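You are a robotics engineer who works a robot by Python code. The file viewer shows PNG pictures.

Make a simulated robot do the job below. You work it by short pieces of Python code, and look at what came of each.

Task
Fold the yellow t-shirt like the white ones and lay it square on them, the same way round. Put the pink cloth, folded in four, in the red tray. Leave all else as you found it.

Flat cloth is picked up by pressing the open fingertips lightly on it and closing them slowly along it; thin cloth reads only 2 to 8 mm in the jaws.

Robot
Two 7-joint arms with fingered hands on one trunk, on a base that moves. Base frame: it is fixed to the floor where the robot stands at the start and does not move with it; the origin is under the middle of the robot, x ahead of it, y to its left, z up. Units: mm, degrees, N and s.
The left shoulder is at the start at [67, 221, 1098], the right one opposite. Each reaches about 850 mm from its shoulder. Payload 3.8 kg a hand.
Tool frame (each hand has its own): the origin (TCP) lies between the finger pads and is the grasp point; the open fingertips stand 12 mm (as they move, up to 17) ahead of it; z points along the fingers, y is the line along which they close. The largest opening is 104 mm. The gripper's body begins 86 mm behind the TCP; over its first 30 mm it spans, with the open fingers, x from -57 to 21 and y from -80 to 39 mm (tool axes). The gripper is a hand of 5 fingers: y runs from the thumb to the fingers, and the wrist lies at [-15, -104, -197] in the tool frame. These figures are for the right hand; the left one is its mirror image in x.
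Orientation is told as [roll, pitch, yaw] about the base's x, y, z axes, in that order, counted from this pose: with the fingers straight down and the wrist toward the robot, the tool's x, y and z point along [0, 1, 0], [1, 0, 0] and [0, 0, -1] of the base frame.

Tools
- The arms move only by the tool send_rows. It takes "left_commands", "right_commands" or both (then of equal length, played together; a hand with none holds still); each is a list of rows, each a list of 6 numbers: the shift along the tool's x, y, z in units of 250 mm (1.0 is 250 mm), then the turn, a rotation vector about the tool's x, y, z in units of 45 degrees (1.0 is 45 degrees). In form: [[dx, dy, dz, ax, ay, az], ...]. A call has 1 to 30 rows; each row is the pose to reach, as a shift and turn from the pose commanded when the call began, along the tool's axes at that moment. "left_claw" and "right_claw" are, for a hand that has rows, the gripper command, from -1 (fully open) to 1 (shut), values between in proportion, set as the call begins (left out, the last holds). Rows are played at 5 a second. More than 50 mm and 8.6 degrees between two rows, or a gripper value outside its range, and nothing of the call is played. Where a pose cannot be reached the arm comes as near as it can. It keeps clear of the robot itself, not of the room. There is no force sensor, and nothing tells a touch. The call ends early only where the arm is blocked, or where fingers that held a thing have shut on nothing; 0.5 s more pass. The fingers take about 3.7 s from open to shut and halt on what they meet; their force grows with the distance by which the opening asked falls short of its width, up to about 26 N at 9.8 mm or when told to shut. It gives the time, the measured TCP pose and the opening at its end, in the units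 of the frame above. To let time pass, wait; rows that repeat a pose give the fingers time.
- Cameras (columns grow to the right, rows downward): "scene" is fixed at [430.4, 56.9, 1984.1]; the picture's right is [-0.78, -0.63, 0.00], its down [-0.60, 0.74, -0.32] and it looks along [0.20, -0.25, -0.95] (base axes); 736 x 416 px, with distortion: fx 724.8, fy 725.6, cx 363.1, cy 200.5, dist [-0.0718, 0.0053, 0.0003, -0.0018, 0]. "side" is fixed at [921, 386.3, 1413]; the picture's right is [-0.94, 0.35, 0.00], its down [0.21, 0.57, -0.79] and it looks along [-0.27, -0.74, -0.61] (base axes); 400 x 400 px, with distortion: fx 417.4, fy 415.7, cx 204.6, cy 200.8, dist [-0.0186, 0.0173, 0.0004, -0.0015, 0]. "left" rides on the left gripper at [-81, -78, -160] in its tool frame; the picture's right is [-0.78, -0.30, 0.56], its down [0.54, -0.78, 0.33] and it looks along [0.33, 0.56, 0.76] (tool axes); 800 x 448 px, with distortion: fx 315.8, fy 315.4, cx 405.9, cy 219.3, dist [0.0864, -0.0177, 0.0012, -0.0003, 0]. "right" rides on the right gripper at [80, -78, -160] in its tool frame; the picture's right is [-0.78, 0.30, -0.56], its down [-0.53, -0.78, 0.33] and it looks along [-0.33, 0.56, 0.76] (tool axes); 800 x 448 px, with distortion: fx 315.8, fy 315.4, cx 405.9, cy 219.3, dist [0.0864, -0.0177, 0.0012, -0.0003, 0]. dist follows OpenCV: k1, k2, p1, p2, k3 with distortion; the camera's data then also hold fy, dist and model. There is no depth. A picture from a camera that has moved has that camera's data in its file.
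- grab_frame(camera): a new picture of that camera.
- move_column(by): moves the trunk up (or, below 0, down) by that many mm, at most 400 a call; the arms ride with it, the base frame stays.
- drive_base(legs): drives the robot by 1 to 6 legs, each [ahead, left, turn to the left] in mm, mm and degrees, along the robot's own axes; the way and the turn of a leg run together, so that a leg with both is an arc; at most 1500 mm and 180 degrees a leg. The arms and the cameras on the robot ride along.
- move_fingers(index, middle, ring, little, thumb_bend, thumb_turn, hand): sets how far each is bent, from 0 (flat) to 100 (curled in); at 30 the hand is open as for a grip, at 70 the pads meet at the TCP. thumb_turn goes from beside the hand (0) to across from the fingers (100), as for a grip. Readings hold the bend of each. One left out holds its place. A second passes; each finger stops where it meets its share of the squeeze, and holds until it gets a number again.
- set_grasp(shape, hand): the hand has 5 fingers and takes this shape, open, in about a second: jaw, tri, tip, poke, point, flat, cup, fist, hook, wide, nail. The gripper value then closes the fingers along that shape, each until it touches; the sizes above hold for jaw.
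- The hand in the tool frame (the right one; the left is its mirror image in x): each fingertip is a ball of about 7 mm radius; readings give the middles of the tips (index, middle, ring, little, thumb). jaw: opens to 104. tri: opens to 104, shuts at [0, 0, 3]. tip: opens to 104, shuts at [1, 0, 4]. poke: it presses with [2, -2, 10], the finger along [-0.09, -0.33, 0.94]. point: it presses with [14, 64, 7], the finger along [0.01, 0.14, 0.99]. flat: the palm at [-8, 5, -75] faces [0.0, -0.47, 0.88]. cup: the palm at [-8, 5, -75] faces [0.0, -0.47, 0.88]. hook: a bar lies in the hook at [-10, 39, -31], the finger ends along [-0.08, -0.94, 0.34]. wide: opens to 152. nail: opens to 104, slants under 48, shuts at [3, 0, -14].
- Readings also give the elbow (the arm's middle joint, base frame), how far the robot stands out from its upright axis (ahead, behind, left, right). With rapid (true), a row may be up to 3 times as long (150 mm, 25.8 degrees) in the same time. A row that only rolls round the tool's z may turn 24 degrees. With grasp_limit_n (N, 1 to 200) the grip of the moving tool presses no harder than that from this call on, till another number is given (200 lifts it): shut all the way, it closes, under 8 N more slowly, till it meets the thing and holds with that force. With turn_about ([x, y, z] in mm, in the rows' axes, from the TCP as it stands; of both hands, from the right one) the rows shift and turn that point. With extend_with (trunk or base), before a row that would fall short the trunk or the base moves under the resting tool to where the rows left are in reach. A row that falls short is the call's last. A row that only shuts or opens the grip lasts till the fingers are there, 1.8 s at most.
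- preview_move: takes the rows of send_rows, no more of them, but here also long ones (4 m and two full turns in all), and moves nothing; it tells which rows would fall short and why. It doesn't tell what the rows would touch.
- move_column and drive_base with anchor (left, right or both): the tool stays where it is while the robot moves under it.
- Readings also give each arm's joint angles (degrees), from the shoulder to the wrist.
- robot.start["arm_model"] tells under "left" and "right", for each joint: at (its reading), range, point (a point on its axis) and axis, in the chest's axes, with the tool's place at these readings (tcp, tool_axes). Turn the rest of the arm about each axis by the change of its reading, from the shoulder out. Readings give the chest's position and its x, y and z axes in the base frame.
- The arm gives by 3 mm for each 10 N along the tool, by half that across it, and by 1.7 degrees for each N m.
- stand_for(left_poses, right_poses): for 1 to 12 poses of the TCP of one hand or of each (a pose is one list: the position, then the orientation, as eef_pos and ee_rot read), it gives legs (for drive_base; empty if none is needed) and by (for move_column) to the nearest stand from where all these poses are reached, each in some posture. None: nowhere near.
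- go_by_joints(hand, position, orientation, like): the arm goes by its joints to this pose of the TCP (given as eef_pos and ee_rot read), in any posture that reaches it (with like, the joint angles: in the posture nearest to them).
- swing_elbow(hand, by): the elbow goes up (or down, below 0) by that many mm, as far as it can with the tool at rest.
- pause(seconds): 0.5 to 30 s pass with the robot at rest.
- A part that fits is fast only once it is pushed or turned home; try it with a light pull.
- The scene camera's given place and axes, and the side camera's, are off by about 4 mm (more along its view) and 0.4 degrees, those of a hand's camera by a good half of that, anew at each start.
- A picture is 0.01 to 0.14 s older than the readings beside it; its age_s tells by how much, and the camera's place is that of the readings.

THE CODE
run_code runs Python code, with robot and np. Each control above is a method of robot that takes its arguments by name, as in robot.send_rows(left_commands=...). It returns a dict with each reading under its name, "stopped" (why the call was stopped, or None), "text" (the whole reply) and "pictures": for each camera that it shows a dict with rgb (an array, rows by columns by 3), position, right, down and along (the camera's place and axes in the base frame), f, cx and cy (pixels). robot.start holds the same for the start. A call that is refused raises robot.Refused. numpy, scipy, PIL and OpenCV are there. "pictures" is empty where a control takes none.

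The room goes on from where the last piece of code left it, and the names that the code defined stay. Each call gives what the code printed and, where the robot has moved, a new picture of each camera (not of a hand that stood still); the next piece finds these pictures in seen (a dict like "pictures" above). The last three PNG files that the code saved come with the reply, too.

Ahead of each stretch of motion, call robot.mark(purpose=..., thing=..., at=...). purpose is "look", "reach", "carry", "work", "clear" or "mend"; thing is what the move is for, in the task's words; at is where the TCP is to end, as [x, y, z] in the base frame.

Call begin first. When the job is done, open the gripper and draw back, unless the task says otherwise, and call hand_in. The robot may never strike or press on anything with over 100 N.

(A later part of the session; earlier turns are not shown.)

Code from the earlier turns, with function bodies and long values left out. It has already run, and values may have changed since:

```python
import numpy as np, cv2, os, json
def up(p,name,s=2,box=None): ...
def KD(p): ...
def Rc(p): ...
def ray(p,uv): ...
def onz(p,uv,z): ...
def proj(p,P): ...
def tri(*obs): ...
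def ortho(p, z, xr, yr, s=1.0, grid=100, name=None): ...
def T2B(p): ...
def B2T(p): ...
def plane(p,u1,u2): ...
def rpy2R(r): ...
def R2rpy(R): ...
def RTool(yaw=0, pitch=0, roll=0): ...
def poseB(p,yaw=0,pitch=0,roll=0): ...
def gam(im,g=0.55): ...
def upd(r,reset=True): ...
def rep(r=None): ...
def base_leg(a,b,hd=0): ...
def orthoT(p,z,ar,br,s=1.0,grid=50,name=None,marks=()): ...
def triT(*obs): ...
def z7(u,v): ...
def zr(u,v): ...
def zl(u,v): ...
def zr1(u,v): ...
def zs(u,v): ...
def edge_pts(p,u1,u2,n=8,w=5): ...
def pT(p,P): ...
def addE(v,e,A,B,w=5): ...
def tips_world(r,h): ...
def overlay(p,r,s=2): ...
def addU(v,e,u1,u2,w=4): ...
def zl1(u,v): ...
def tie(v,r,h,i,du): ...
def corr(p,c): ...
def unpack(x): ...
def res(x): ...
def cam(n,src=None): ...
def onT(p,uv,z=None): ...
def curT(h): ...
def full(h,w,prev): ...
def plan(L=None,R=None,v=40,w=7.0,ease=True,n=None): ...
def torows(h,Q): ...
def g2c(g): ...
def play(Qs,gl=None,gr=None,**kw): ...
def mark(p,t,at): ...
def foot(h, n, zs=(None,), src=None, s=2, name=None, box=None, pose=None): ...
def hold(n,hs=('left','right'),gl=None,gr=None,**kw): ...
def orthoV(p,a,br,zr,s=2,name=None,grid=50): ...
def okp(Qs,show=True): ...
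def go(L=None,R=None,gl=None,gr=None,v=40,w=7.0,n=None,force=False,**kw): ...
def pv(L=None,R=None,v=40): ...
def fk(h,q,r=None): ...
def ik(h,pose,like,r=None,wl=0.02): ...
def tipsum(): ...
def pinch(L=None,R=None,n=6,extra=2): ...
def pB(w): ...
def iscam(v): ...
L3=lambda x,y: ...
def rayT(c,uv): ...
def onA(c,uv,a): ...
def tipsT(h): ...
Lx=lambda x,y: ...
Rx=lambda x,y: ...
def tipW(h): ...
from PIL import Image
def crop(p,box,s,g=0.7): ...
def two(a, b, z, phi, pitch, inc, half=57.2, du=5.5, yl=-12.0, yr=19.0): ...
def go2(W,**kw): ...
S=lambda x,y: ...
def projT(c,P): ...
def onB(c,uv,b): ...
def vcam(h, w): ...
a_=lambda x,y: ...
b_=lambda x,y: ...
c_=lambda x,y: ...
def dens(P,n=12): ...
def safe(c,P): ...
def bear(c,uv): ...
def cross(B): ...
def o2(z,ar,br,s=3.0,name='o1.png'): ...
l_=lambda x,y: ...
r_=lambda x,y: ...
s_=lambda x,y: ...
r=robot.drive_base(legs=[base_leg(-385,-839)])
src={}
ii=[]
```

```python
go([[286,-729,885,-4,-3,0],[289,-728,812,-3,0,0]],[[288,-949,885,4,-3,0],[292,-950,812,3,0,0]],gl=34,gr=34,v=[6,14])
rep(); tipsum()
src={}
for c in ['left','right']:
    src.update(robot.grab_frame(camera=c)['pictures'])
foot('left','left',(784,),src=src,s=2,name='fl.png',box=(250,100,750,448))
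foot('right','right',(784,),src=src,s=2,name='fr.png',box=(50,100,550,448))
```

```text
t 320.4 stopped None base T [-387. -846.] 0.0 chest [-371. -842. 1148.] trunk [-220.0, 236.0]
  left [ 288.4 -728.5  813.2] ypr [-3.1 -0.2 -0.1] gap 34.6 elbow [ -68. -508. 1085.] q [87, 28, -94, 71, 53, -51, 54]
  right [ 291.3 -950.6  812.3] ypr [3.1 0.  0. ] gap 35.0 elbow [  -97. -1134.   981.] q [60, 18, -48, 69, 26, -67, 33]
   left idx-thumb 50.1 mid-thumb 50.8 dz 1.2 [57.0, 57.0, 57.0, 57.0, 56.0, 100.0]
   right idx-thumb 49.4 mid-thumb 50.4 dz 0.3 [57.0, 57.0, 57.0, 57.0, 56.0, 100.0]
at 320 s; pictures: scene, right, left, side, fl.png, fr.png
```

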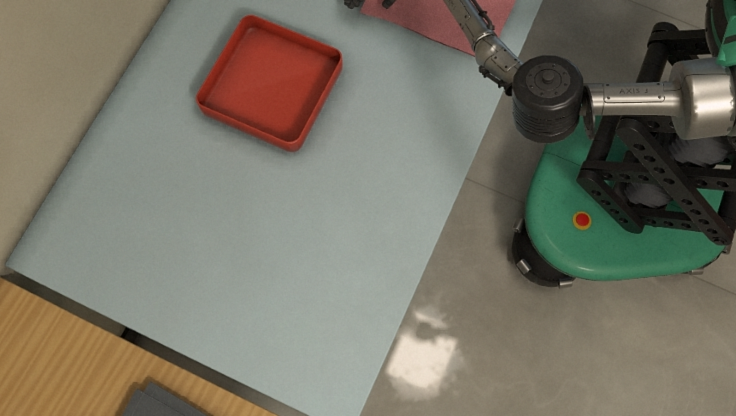

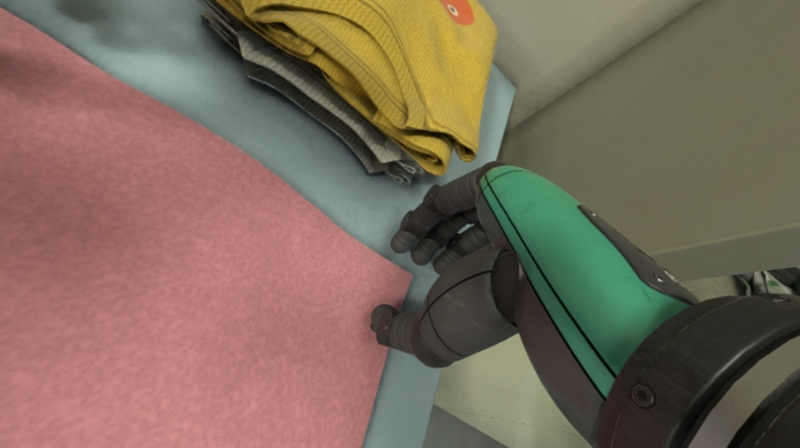

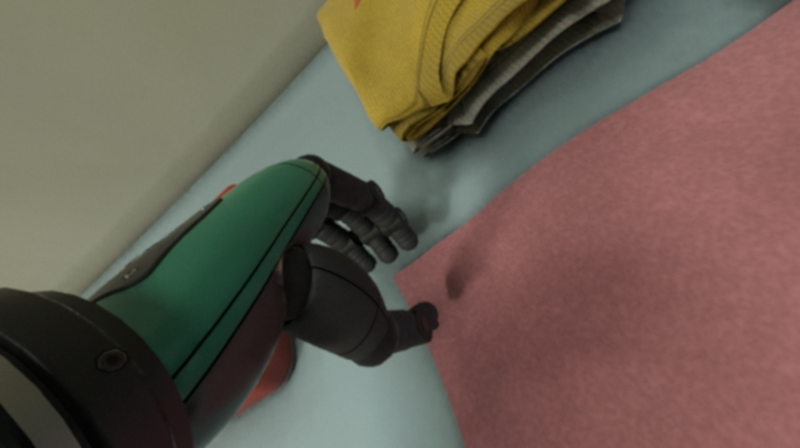

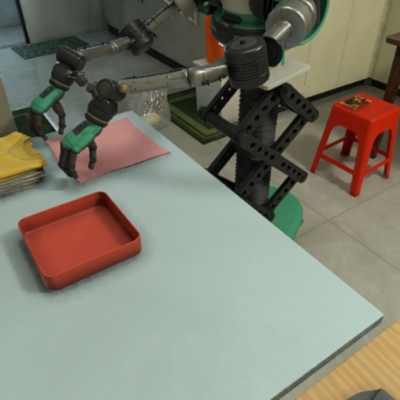

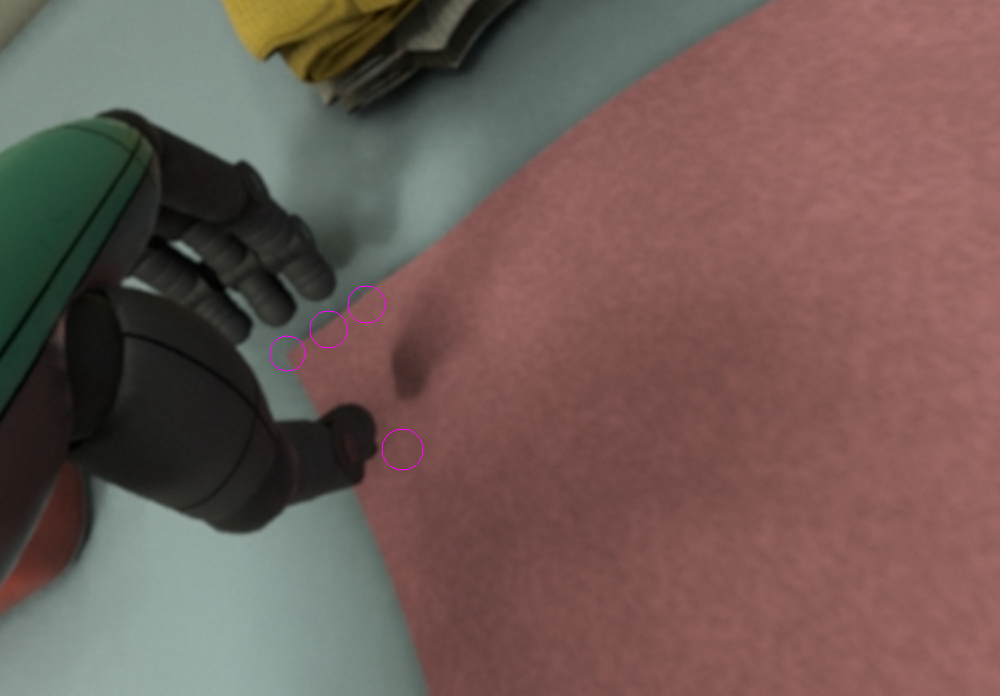

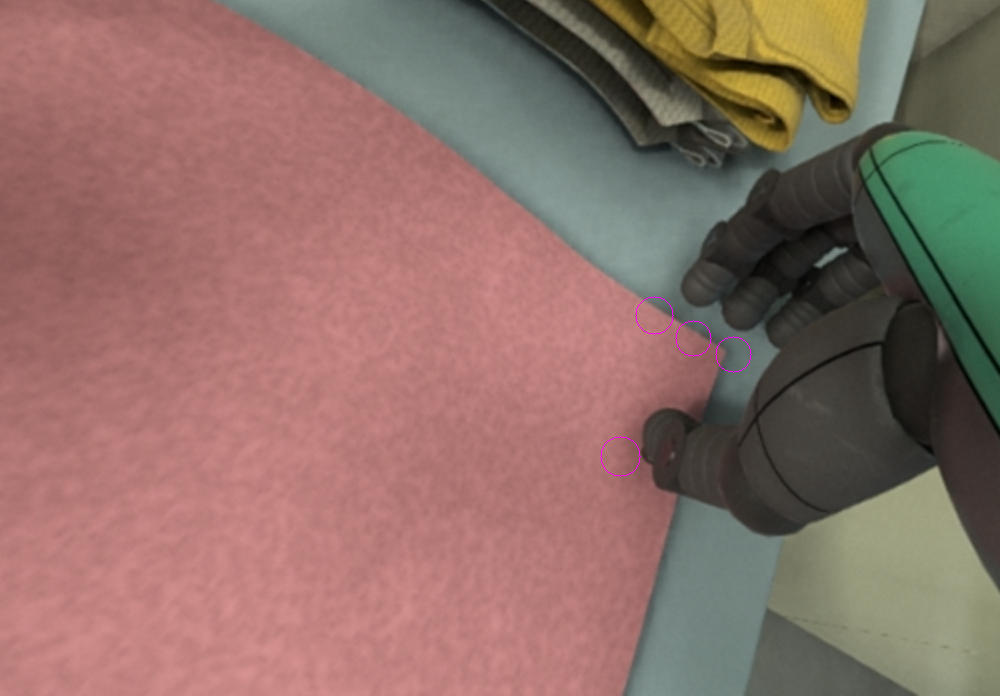

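```python
go([[292,-728,800],[292,-728,790.5]],[[295,-950,800],[295,-950,789.5]],v=[12,7])
rep(); tipsum()
dz=[curT('left')[2]-790.5,curT('right')[2]-789.5]
if min(dz)>1.0:
    pinch(L=[[279,-728,790.5]],R=[[282,-950,789.5]],n=7)
    rep(); tipsum()
src={}
for c in ['left','right']:
    src.update(robot.grab_frame(camera=c)['pictures'])
Image.fromarray(np.hstack([crop(src['left'],(330,170,560,370),4,0.7),crop(src['right'],(260,170,490,370),4,0.7)])).save('left.png')
```

```text
t 321.6 stopped None base T [-387. -846.] 0.0 chest [-373. -842. 1148.] trunk [-220.0, 236.0]
  left [ 291.6 -728.8  794.5] ypr [-3.1 -0.3 -0.1] gap 35.0 elbow [ -67. -516. 1075.] q [85, 27, -94, 68, 52, -49, 54]
  right [ 294.1 -949.7  792.6] ypr [ 3.1 -0.1 -0. ] gap 35.0 elbow [  -99. -1128.   977.] q [59, 17, -48, 66, 26, -64, 32]
   left idx-thumb 50.0 mid-thumb 50.2 dz 4.0 [57.0, 57.0, 57.0, 57.0, 56.0, 100.0]
   right idx-thumb 49.4 mid-thumb 50.4 dz 3.1 [57.0, 57.0, 57.0, 57.0, 56.0, 100.0]
at 322 s; pictures: scene, right, left, side, left.png
```

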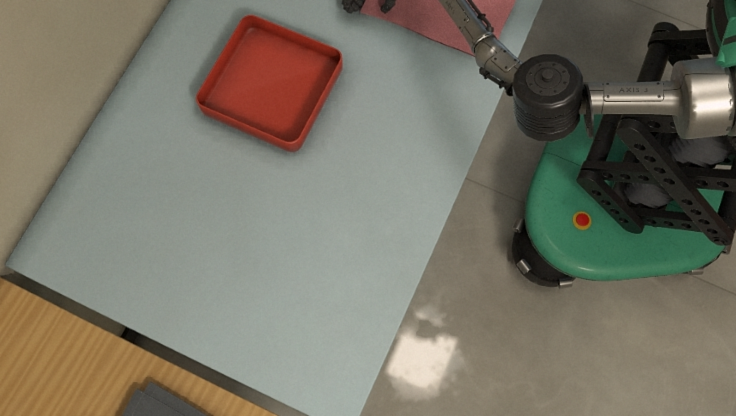

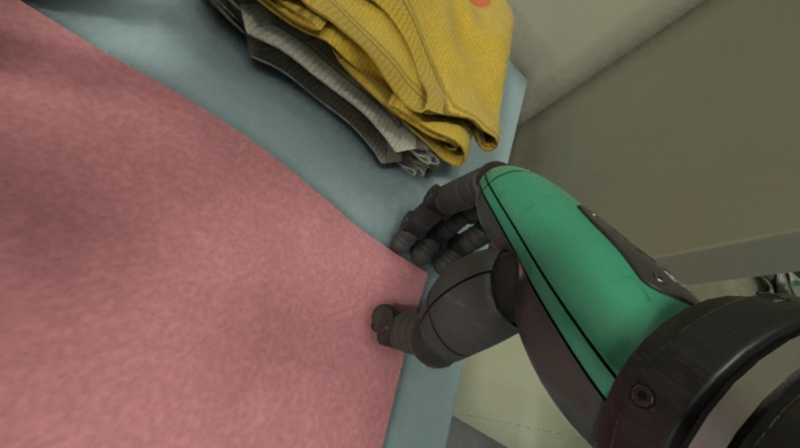

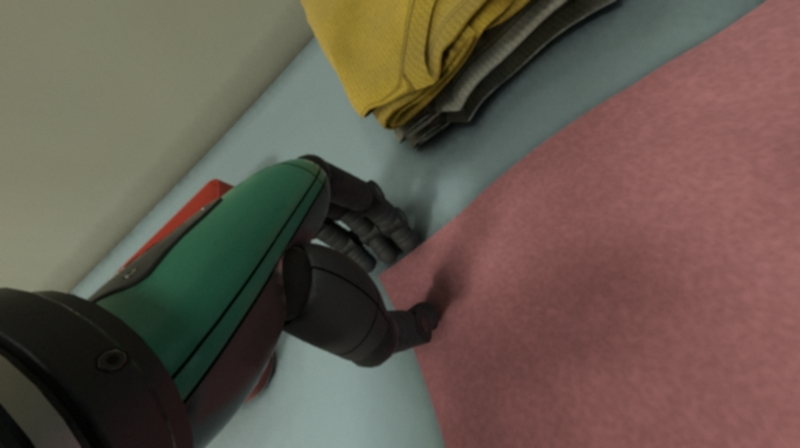

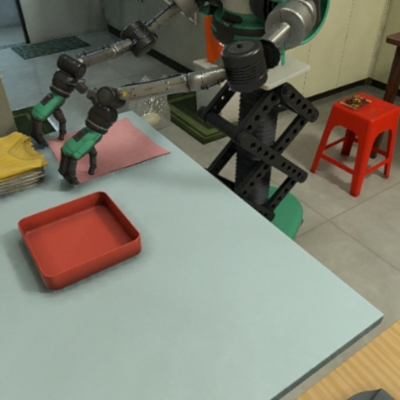

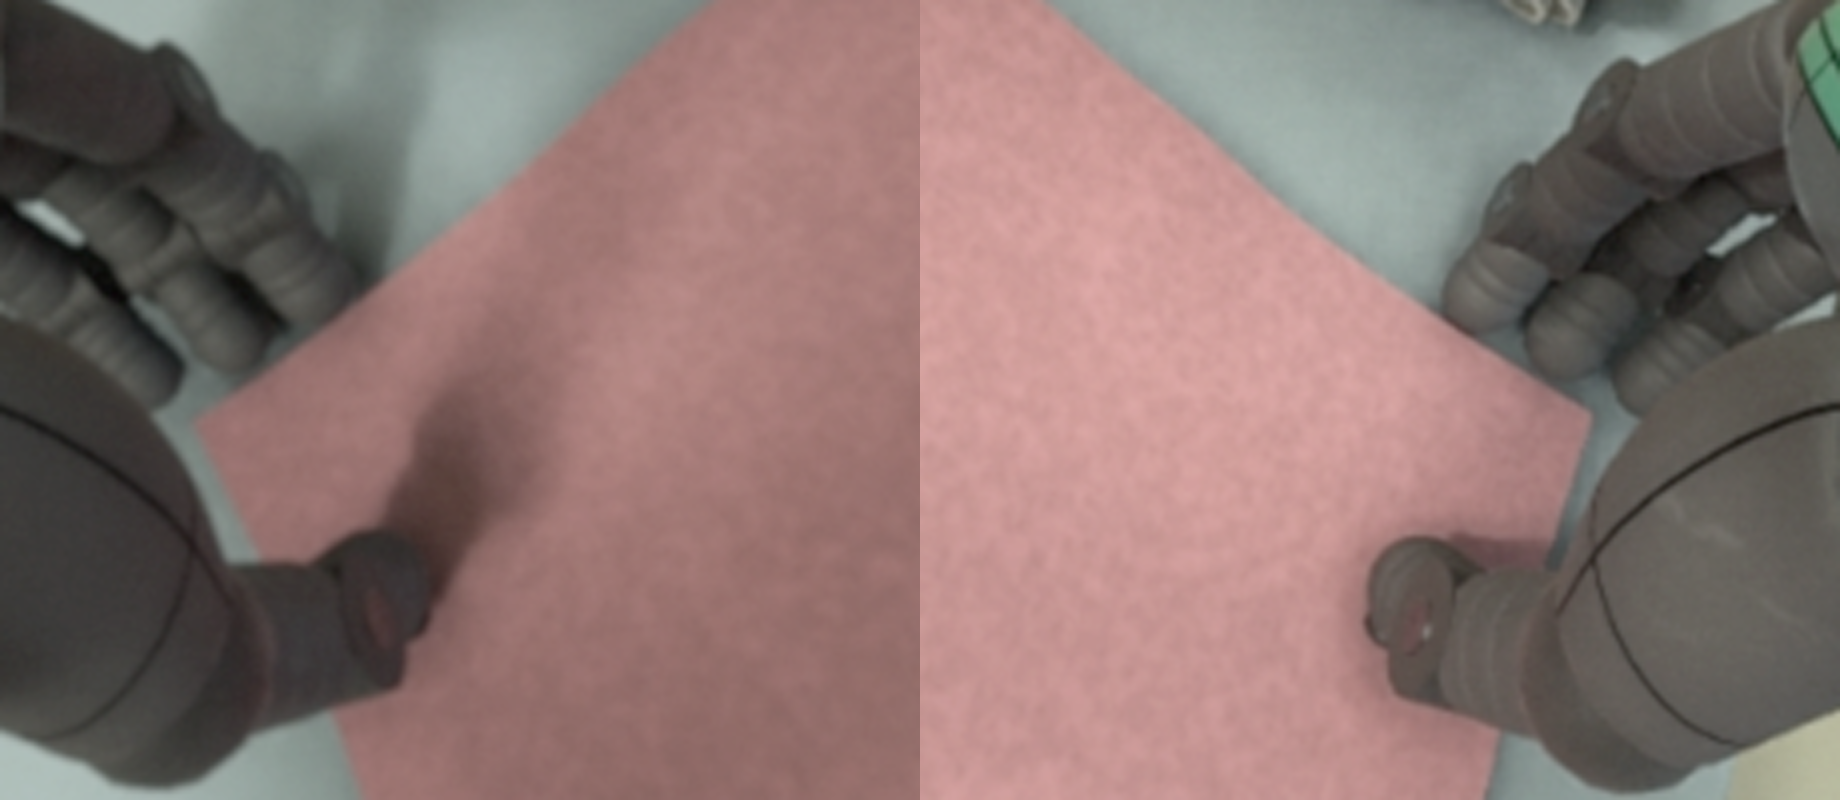

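```python
pinch(L=[[279,-728,792]],R=[[282,-950,790.3]],n=7)
rep(); tipsum()
src={}
for c in ['left','right']:
    src.update(robot.grab_frame(camera=c)['pictures'])
Image.fromarray(np.hstack([crop(src['left'],(330,170,560,370),4,0.7),crop(src['right'],(260,170,490,370),4,0.7)])).save('left.png')
```

```text
t 323.9 stopped None base T [-387. -846.] 0.1 chest [-373. -842. 1148.] trunk [-220.0, 236.0]
  left [ 278.9 -727.8  795.8] ypr [-3.  -0.4 -0.2] gap 0.0 elbow [ -71. -505. 1076.] q [85, 29, -94, 72, 50, -51, 56]
  right [ 281.6 -949.1  793.4] ypr [ 3.1 -0.2  0.1] gap 0.0 elbow [ -106. -1136.   970.] q [57, 19, -48, 71, 25, -65, 34]
   left idx-thumb 15.0 mid-thumb 18.3 dz 3.8 [69.0, 70.0, 72.0, 72.0, 68.0, 100.0]
   right idx-thumb 15.6 mid-thumb 17.1 dz 3.1 [69.0, 71.0, 72.0, 72.0, 68.0, 100.0]
at 324 s; pictures: scene, right, left, side, left.png
```

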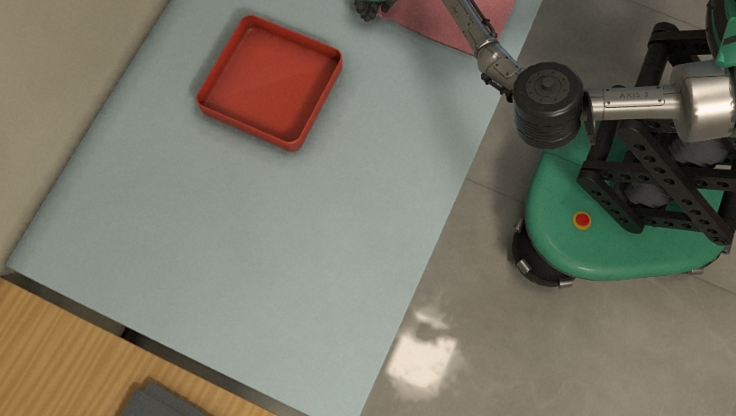

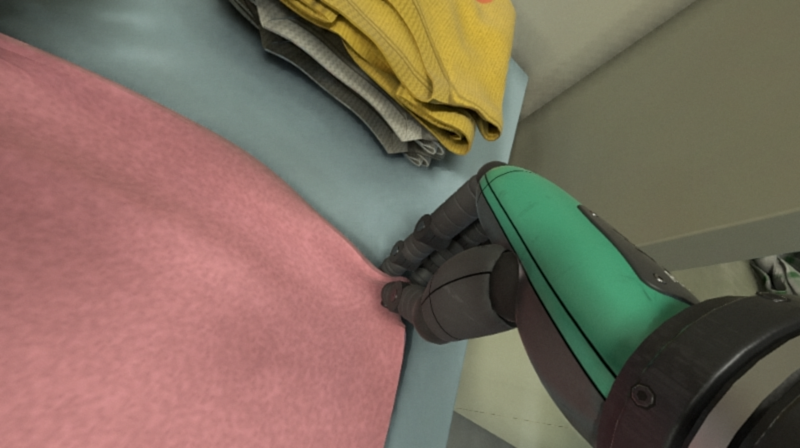

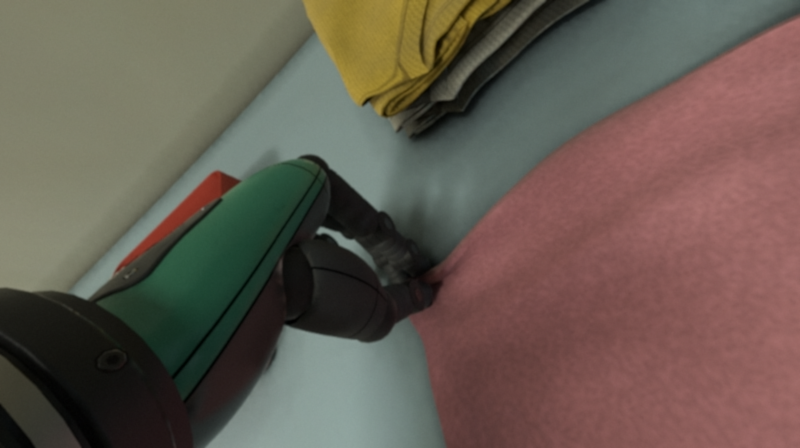

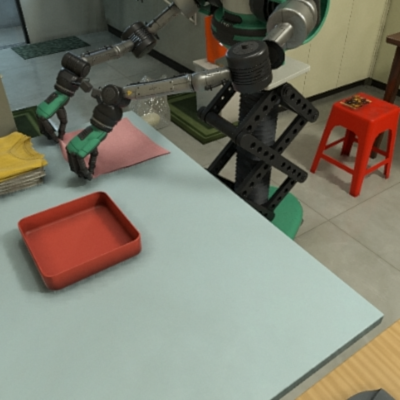

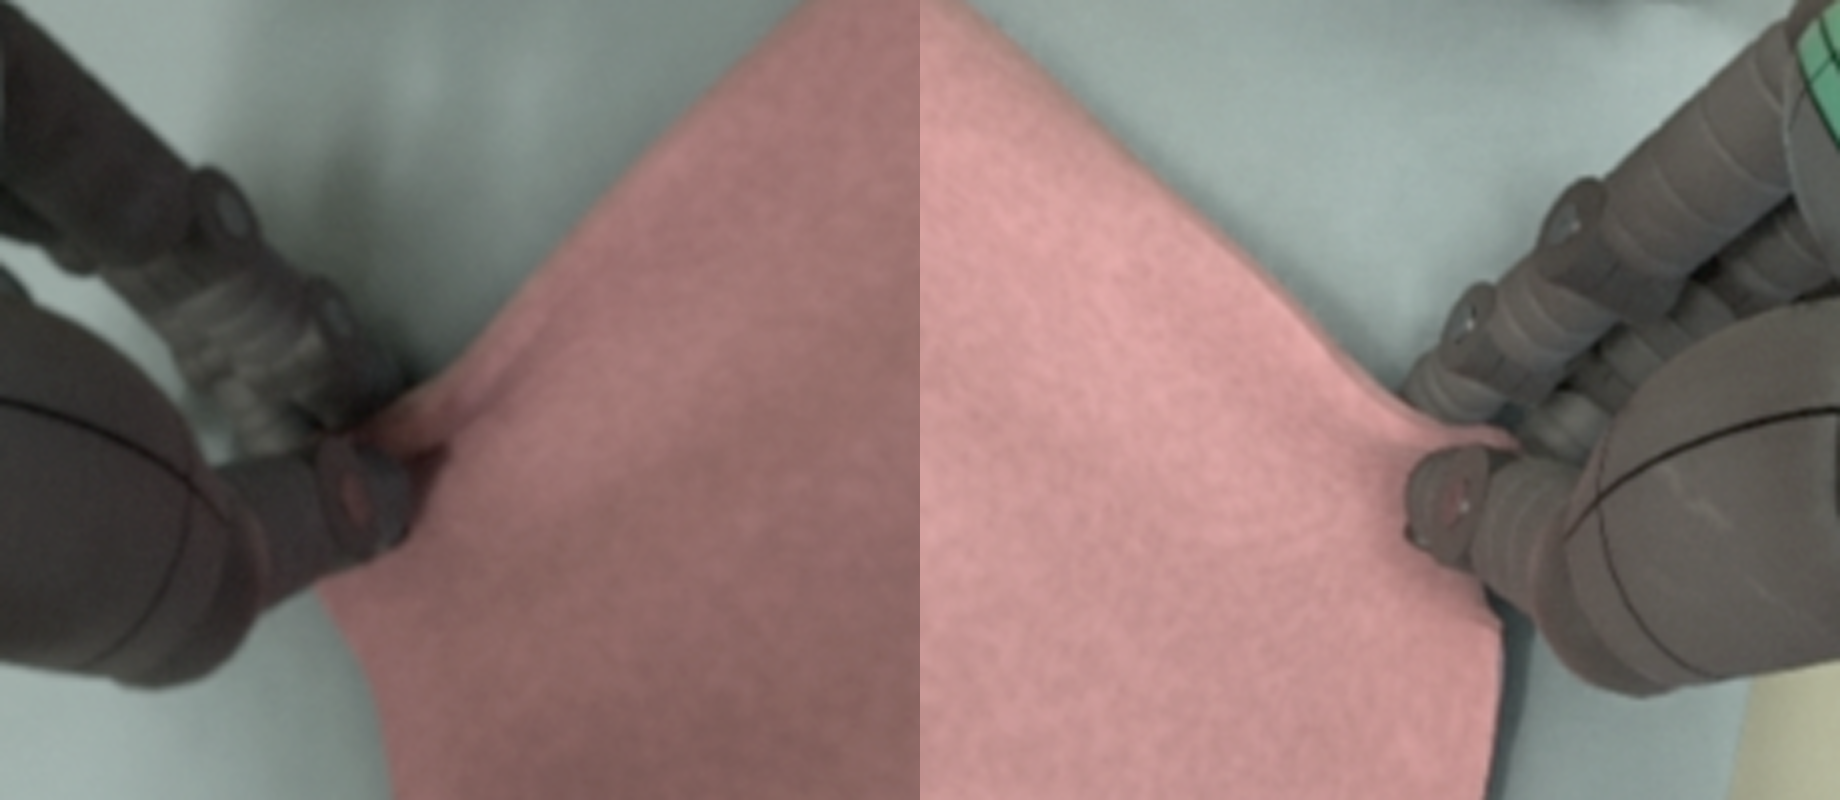

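```python
mark('work','pink cloth, first fold',[84,-733,814])
go([[271,-728,812,-3,-2,0],[226,-729,858,-4,-9,0],[182,-731,882,-5,-16,0]],[[274,-950,810,3,-2,0],[229,-951,856,4,-9,0],[186,-953,880,5,-16,0]],v=[10,18,18])
rep(); tipsum()
src={}
for c in ['scene','side','left','right']:
    src.update(robot.grab_frame(camera=c)['pictures'])
Image.fromarray(crop(src['side'],(30,70,200,210),6,0.8)).save('side.png')
def o4(z,ar,br,s=2.0):
    ii=[]
    for n in ['left','right','side','scene']:
        orthoT(cam(n,src),z,ar,br,s,grid=20,name='o1.png'); ii.append(np.array(Image.open('o1.png').convert('RGB')))
    Image.fromarray(np.vstack([np.hstack(ii[:2]),np.hstack(ii[2:])])).save('o1.png')
o4(784,(-20,260),(-1040,-660))
```

```text
t 327.1 stopped None base T [-387. -846.] 0.0 chest [-371. -842. 1147.] trunk [-220.0, 236.0]
  left [ 181.2 -731.5  883.3] ypr [ -4.9 -16.   -0.1] gap 0.0 elbow [-127. -417. 1097.] q [87, 50, -94, 116, 25, -63, 79]
  right [ 185.  -953.   879.5] ypr [  4.9 -16.1  -0.1] gap 0.0 elbow [ -174. -1222.   952.] q [43, 37, -45, 114, 14, -72, 48]
   left idx-thumb 17.0 mid-thumb 16.4 dz 1.3 [69.0, 70.0, 72.0, 72.0, 68.0, 100.0]
   right idx-thumb 16.7 mid-thumb 17.1 dz -0.5 [68.0, 71.0, 72.0, 72.0, 69.0, 100.0]
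at 327 s; pictures: scene, right, left, side, side.png, o1.png
```

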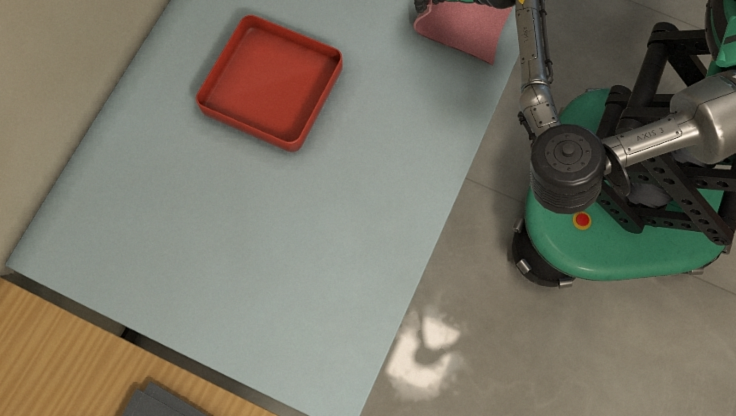

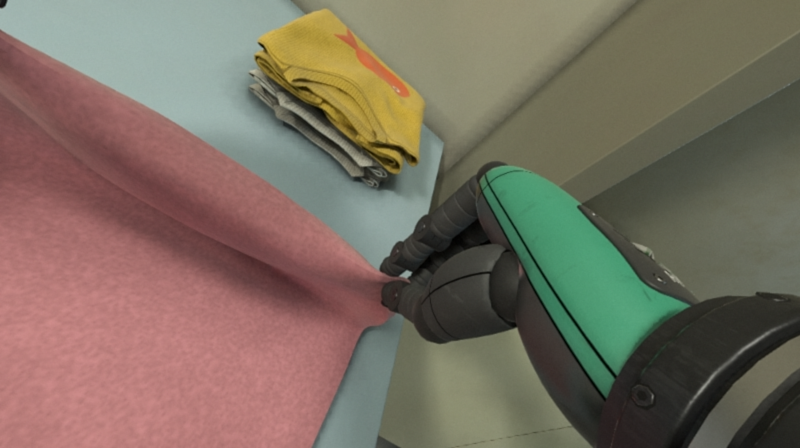

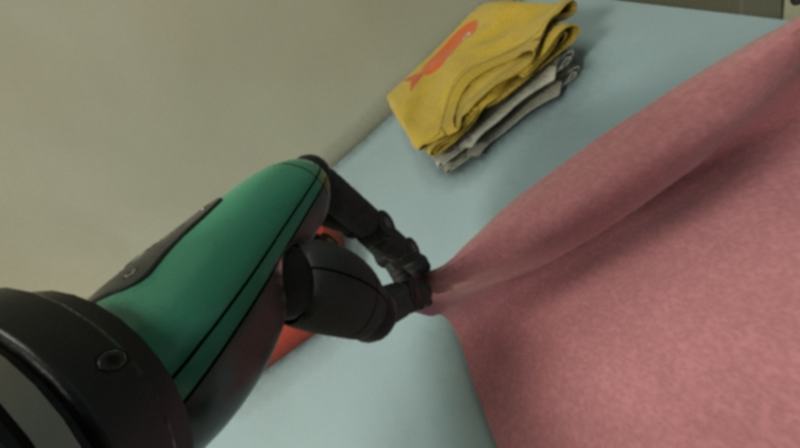

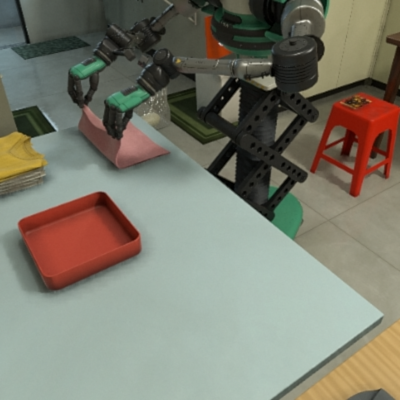

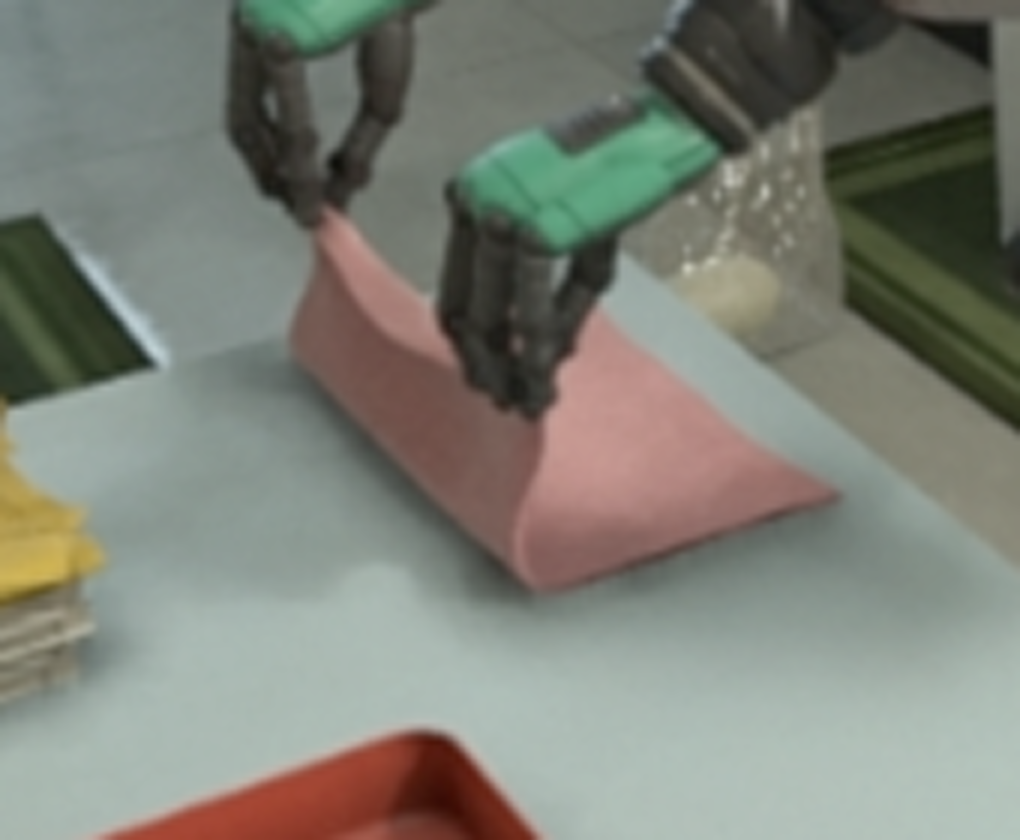

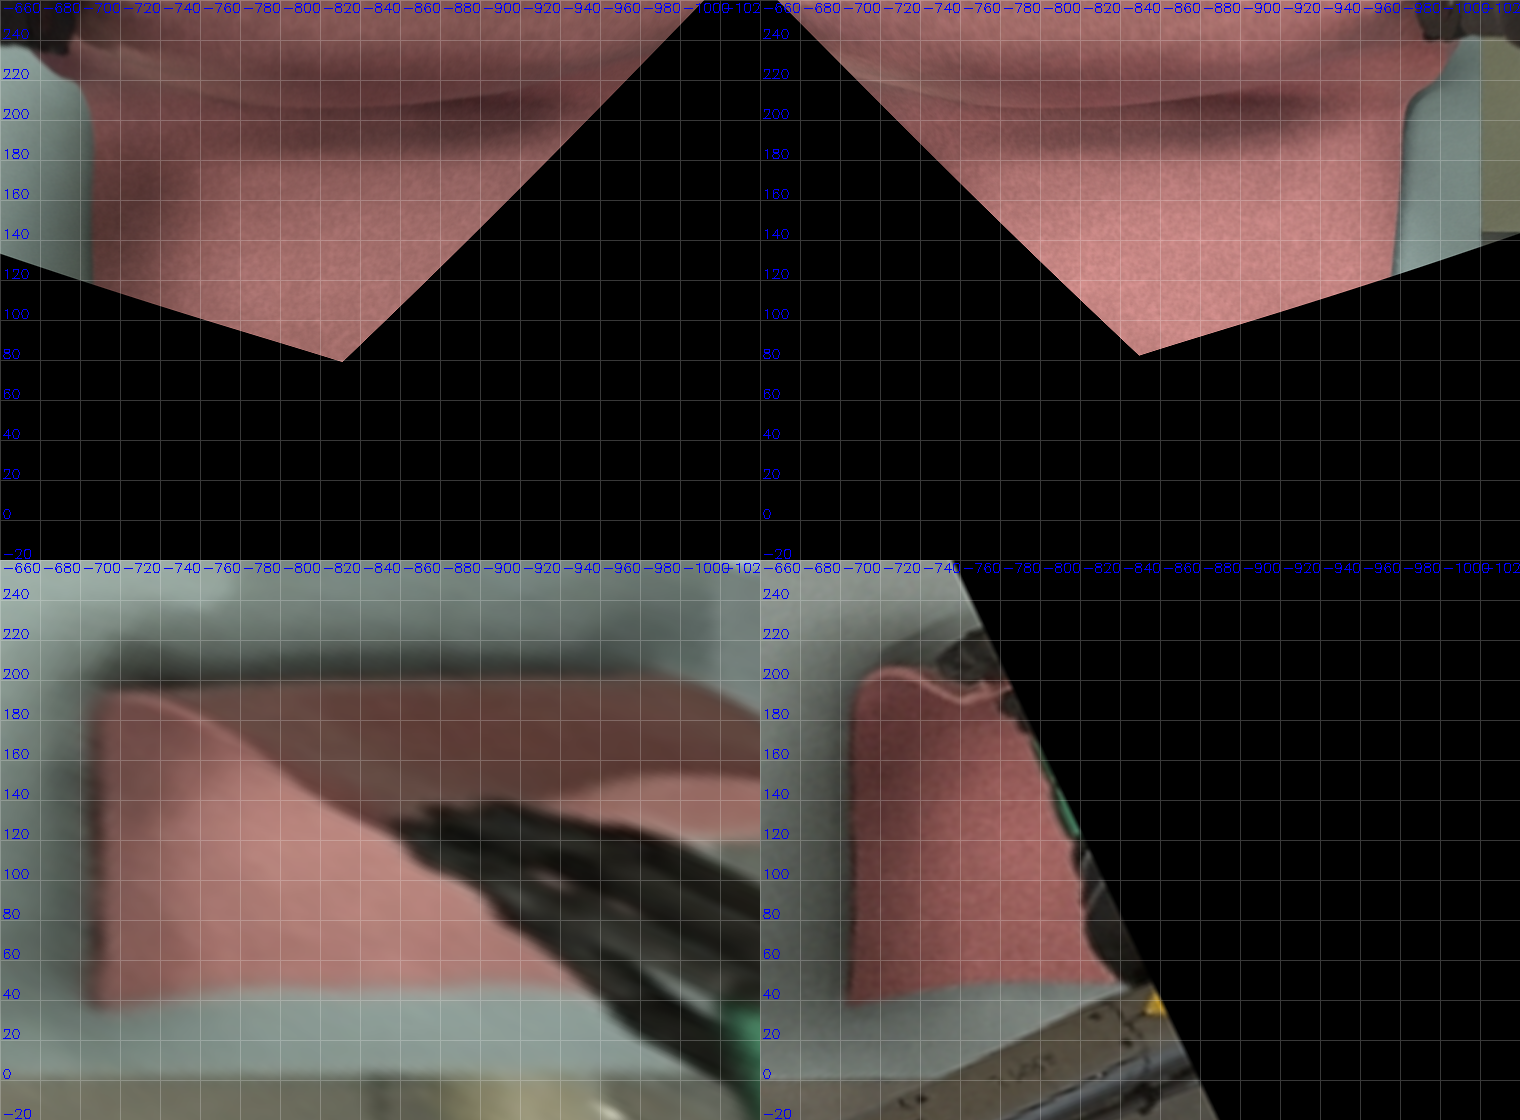

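```python
go([[138,-732,868,-6,-24,0],[100,-733,840,-7,-32,0],[87,-733,822,-8,-36,0]],[[142,-955,866,6,-24,0],[104,-956,838,7,-32,0],[91,-957,820,8,-36,0]],v=[16,16,10])
rep(); tipsum()
src={}
for c in ['scene','side','left','right']:
    src.update(robot.grab_frame(camera=c)['pictures'])
Image.fromarray(crop(src['side'],(50,70,220,210),6,0.8)).save('side.png')
o4(786,(-20,260),(-1040,-660))
```

```text
t 329.6 stopped None base T [-387. -846.] 0.0 chest [-372. -842. 1147.] trunk [-220.0, 236.0]
  left [  86.1 -733.1  822.7] ypr [ -7.9 -36.1   0. ] gap 0.0 elbow [-177. -393. 1043.] q [68, 57, -106, 129, -29, -70, 104]
  right [  90.6 -957.6  819.5] ypr [  8.1 -36.1  -0.1] gap 0.0 elbow [ -290. -1273.   940.] q [15, 50, -49, 128, -33, -53, 76]
   left idx-thumb 15.7 mid-thumb 16.0 dz 0.7 [68.0, 70.0, 72.0, 72.0, 68.0, 100.0]
   right idx-thumb 15.3 mid-thumb 16.5 dz -0.5 [68.0, 71.0, 72.0, 72.0, 69.0, 100.0]
at 330 s; pictures: scene, right, left, side, side.png, o1.png
```

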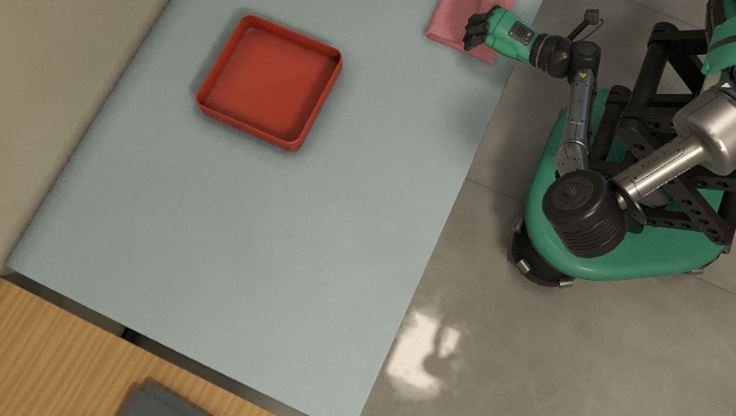

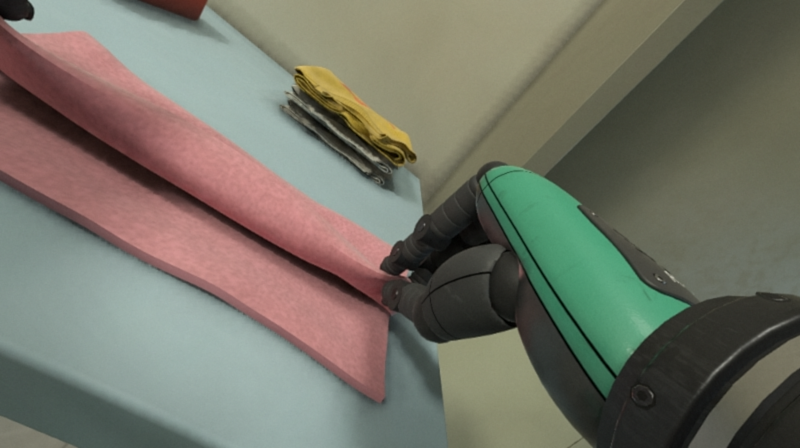

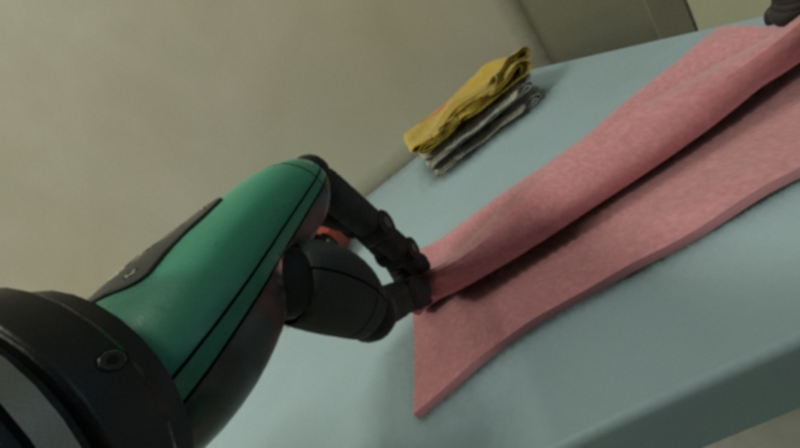

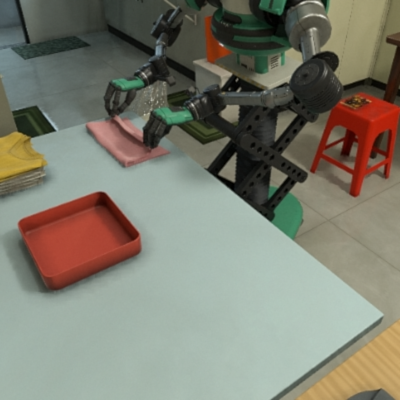

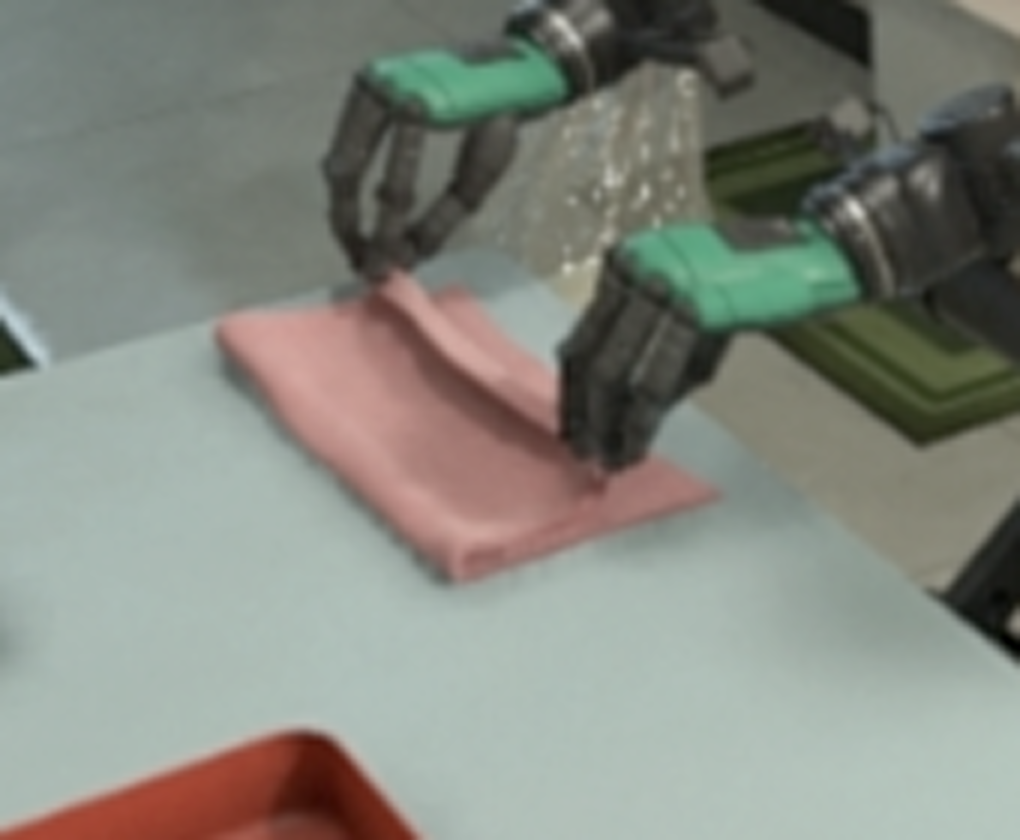

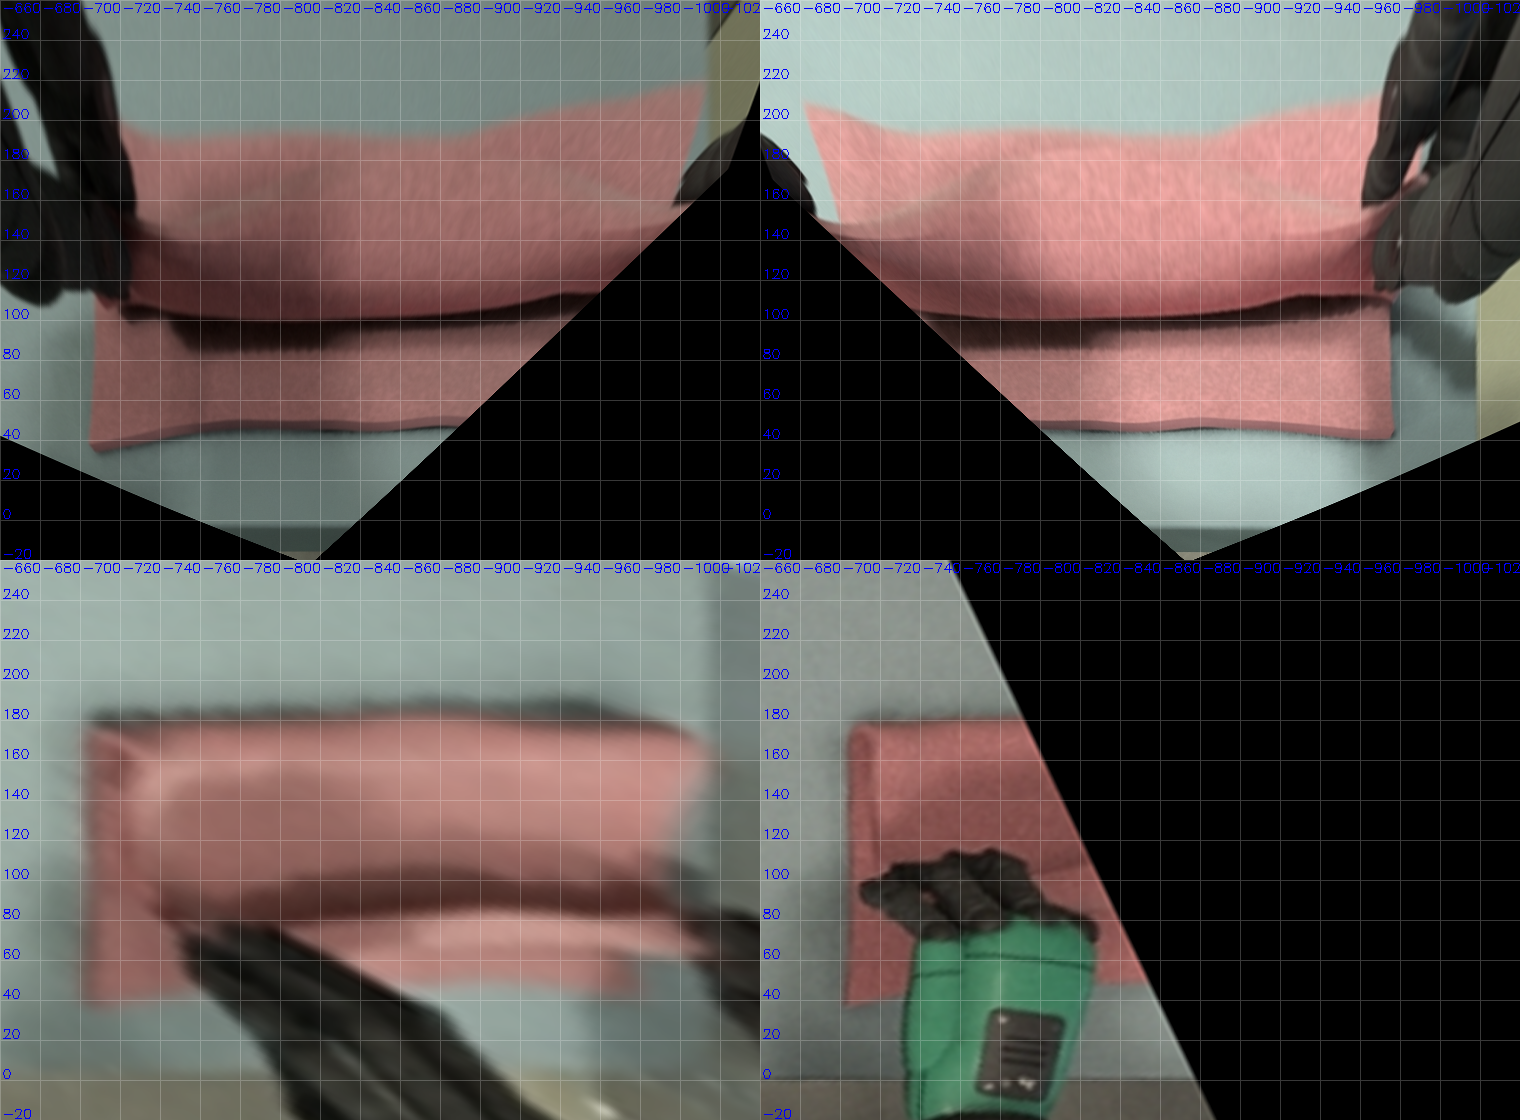

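```python
src={}
for c in ['scene','side','left','right']:
    src.update(robot.grab_frame(camera=c)['pictures'])
rep(); tipsum()
o4(786,(-20,260),(-1020,-660))
```

```text
t 329.6 stopped None base T [-387. -846.] 0.0 chest [-372. -842. 1147.] trunk [-220.0, 236.0]
  left [  86.1 -733.1  822.7] ypr [ -7.9 -36.1   0. ] gap 0.0 elbow [-177. -393. 1043.] q [68, 57, -106, 129, -29, -70, 104]
  right [  90.6 -957.6  819.5] ypr [  8.1 -36.1  -0.1] gap 0.0 elbow [ -290. -1273.   940.] q [15, 50, -49, 128, -33, -53, 76]
   left idx-thumb 15.7 mid-thumb 16.0 dz 0.7 [68.0, 70.0, 72.0, 72.0, 68.0, 100.0]
   right idx-thumb 15.3 mid-thumb 16.5 dz -0.5 [68.0, 71.0, 72.0, 72.0, 69.0, 100.0]
at 330 s; pictures: o1.png
```

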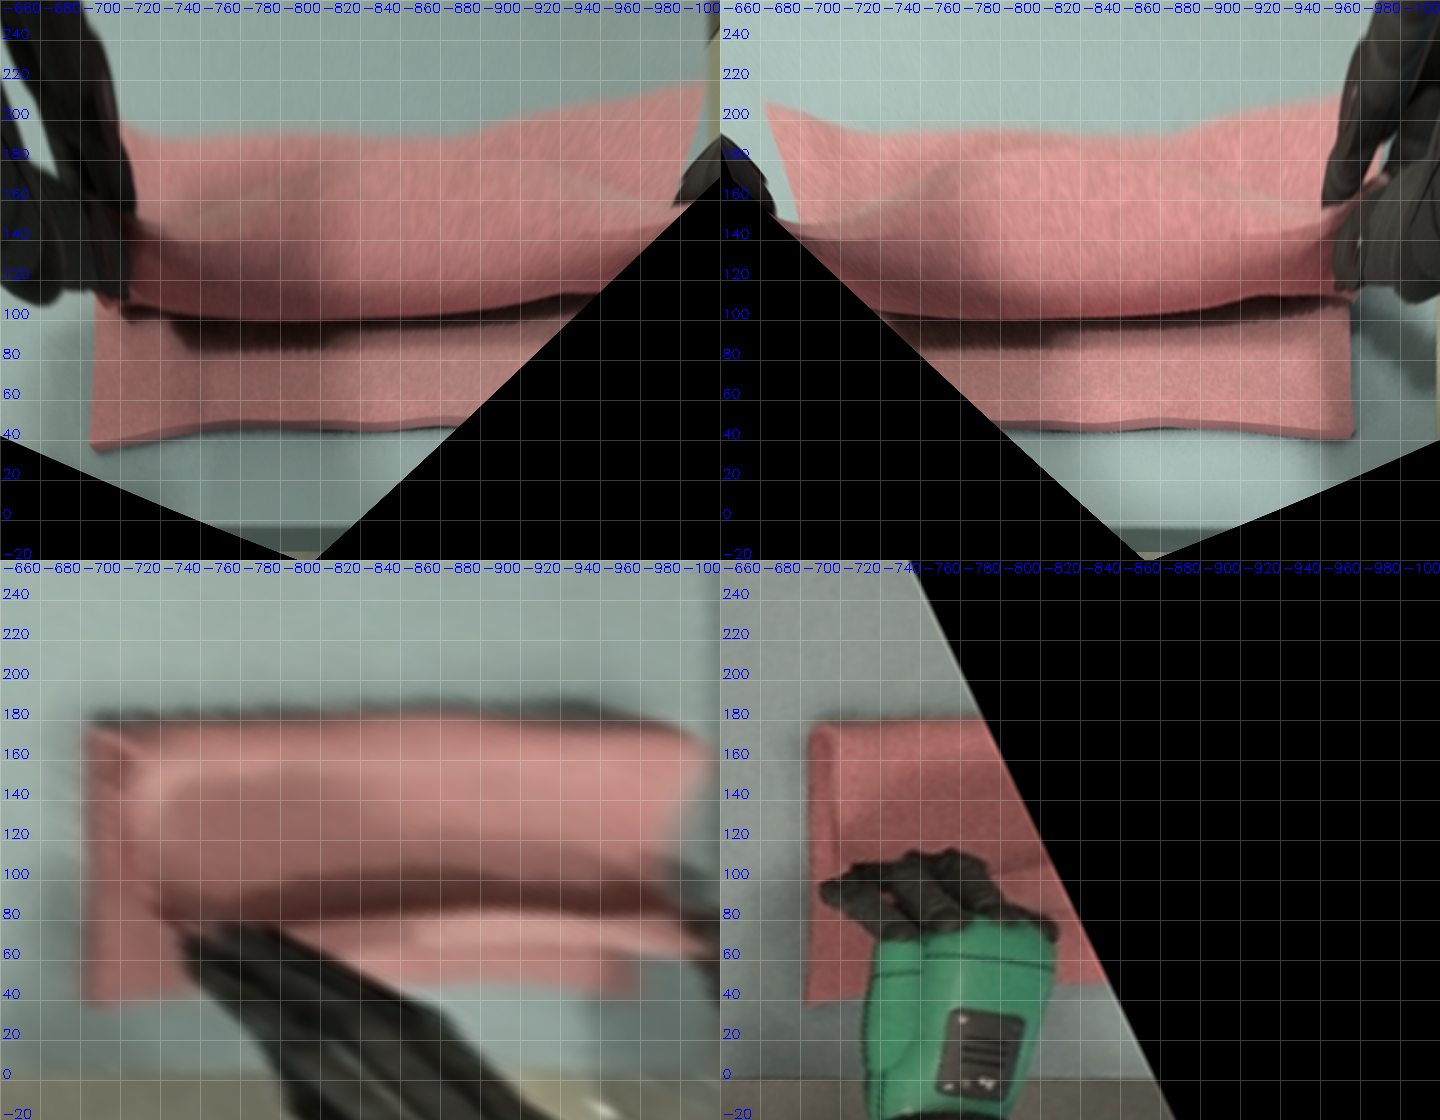

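```python
Image.fromarray(np.vstack([src['left']['rgb'],src['right']['rgb']])).resize((1200,1344),Image.LANCZOS).save('o1.png')
im=Image.fromarray(src['side']['rgb']); 
P=np.array([[110,-842,800]]); print(projT(cam('side',src),P))
u,v=projT(cam('side',src),P)[0]
im.crop((int(u-70),int(v-70),int(u+70),int(v+70))).resize((980,980),Image.BICUBIC).save('o2.png')
print(tipW('left').round(1)); print(tipW('right').round(1))
```

```text
[[125.23140831 135.27901611]]
[[  91.8 -740.5  820.2]
 [  94.1 -728.7  819.4]
 [  90.5 -705.6  822.3]
 [  88.5 -689.3  832.4]
 [  80.  -732.9  813.2]]
[[  96.9 -949.   818.4]
 [  97.  -969.4  818.1]
 [  93.2 -983.9  819.6]
 [  91.2 -999.2  830.4]
 [  86.  -958.2  812.9]]
at 330 s; pictures: o1.png, o2.png
```

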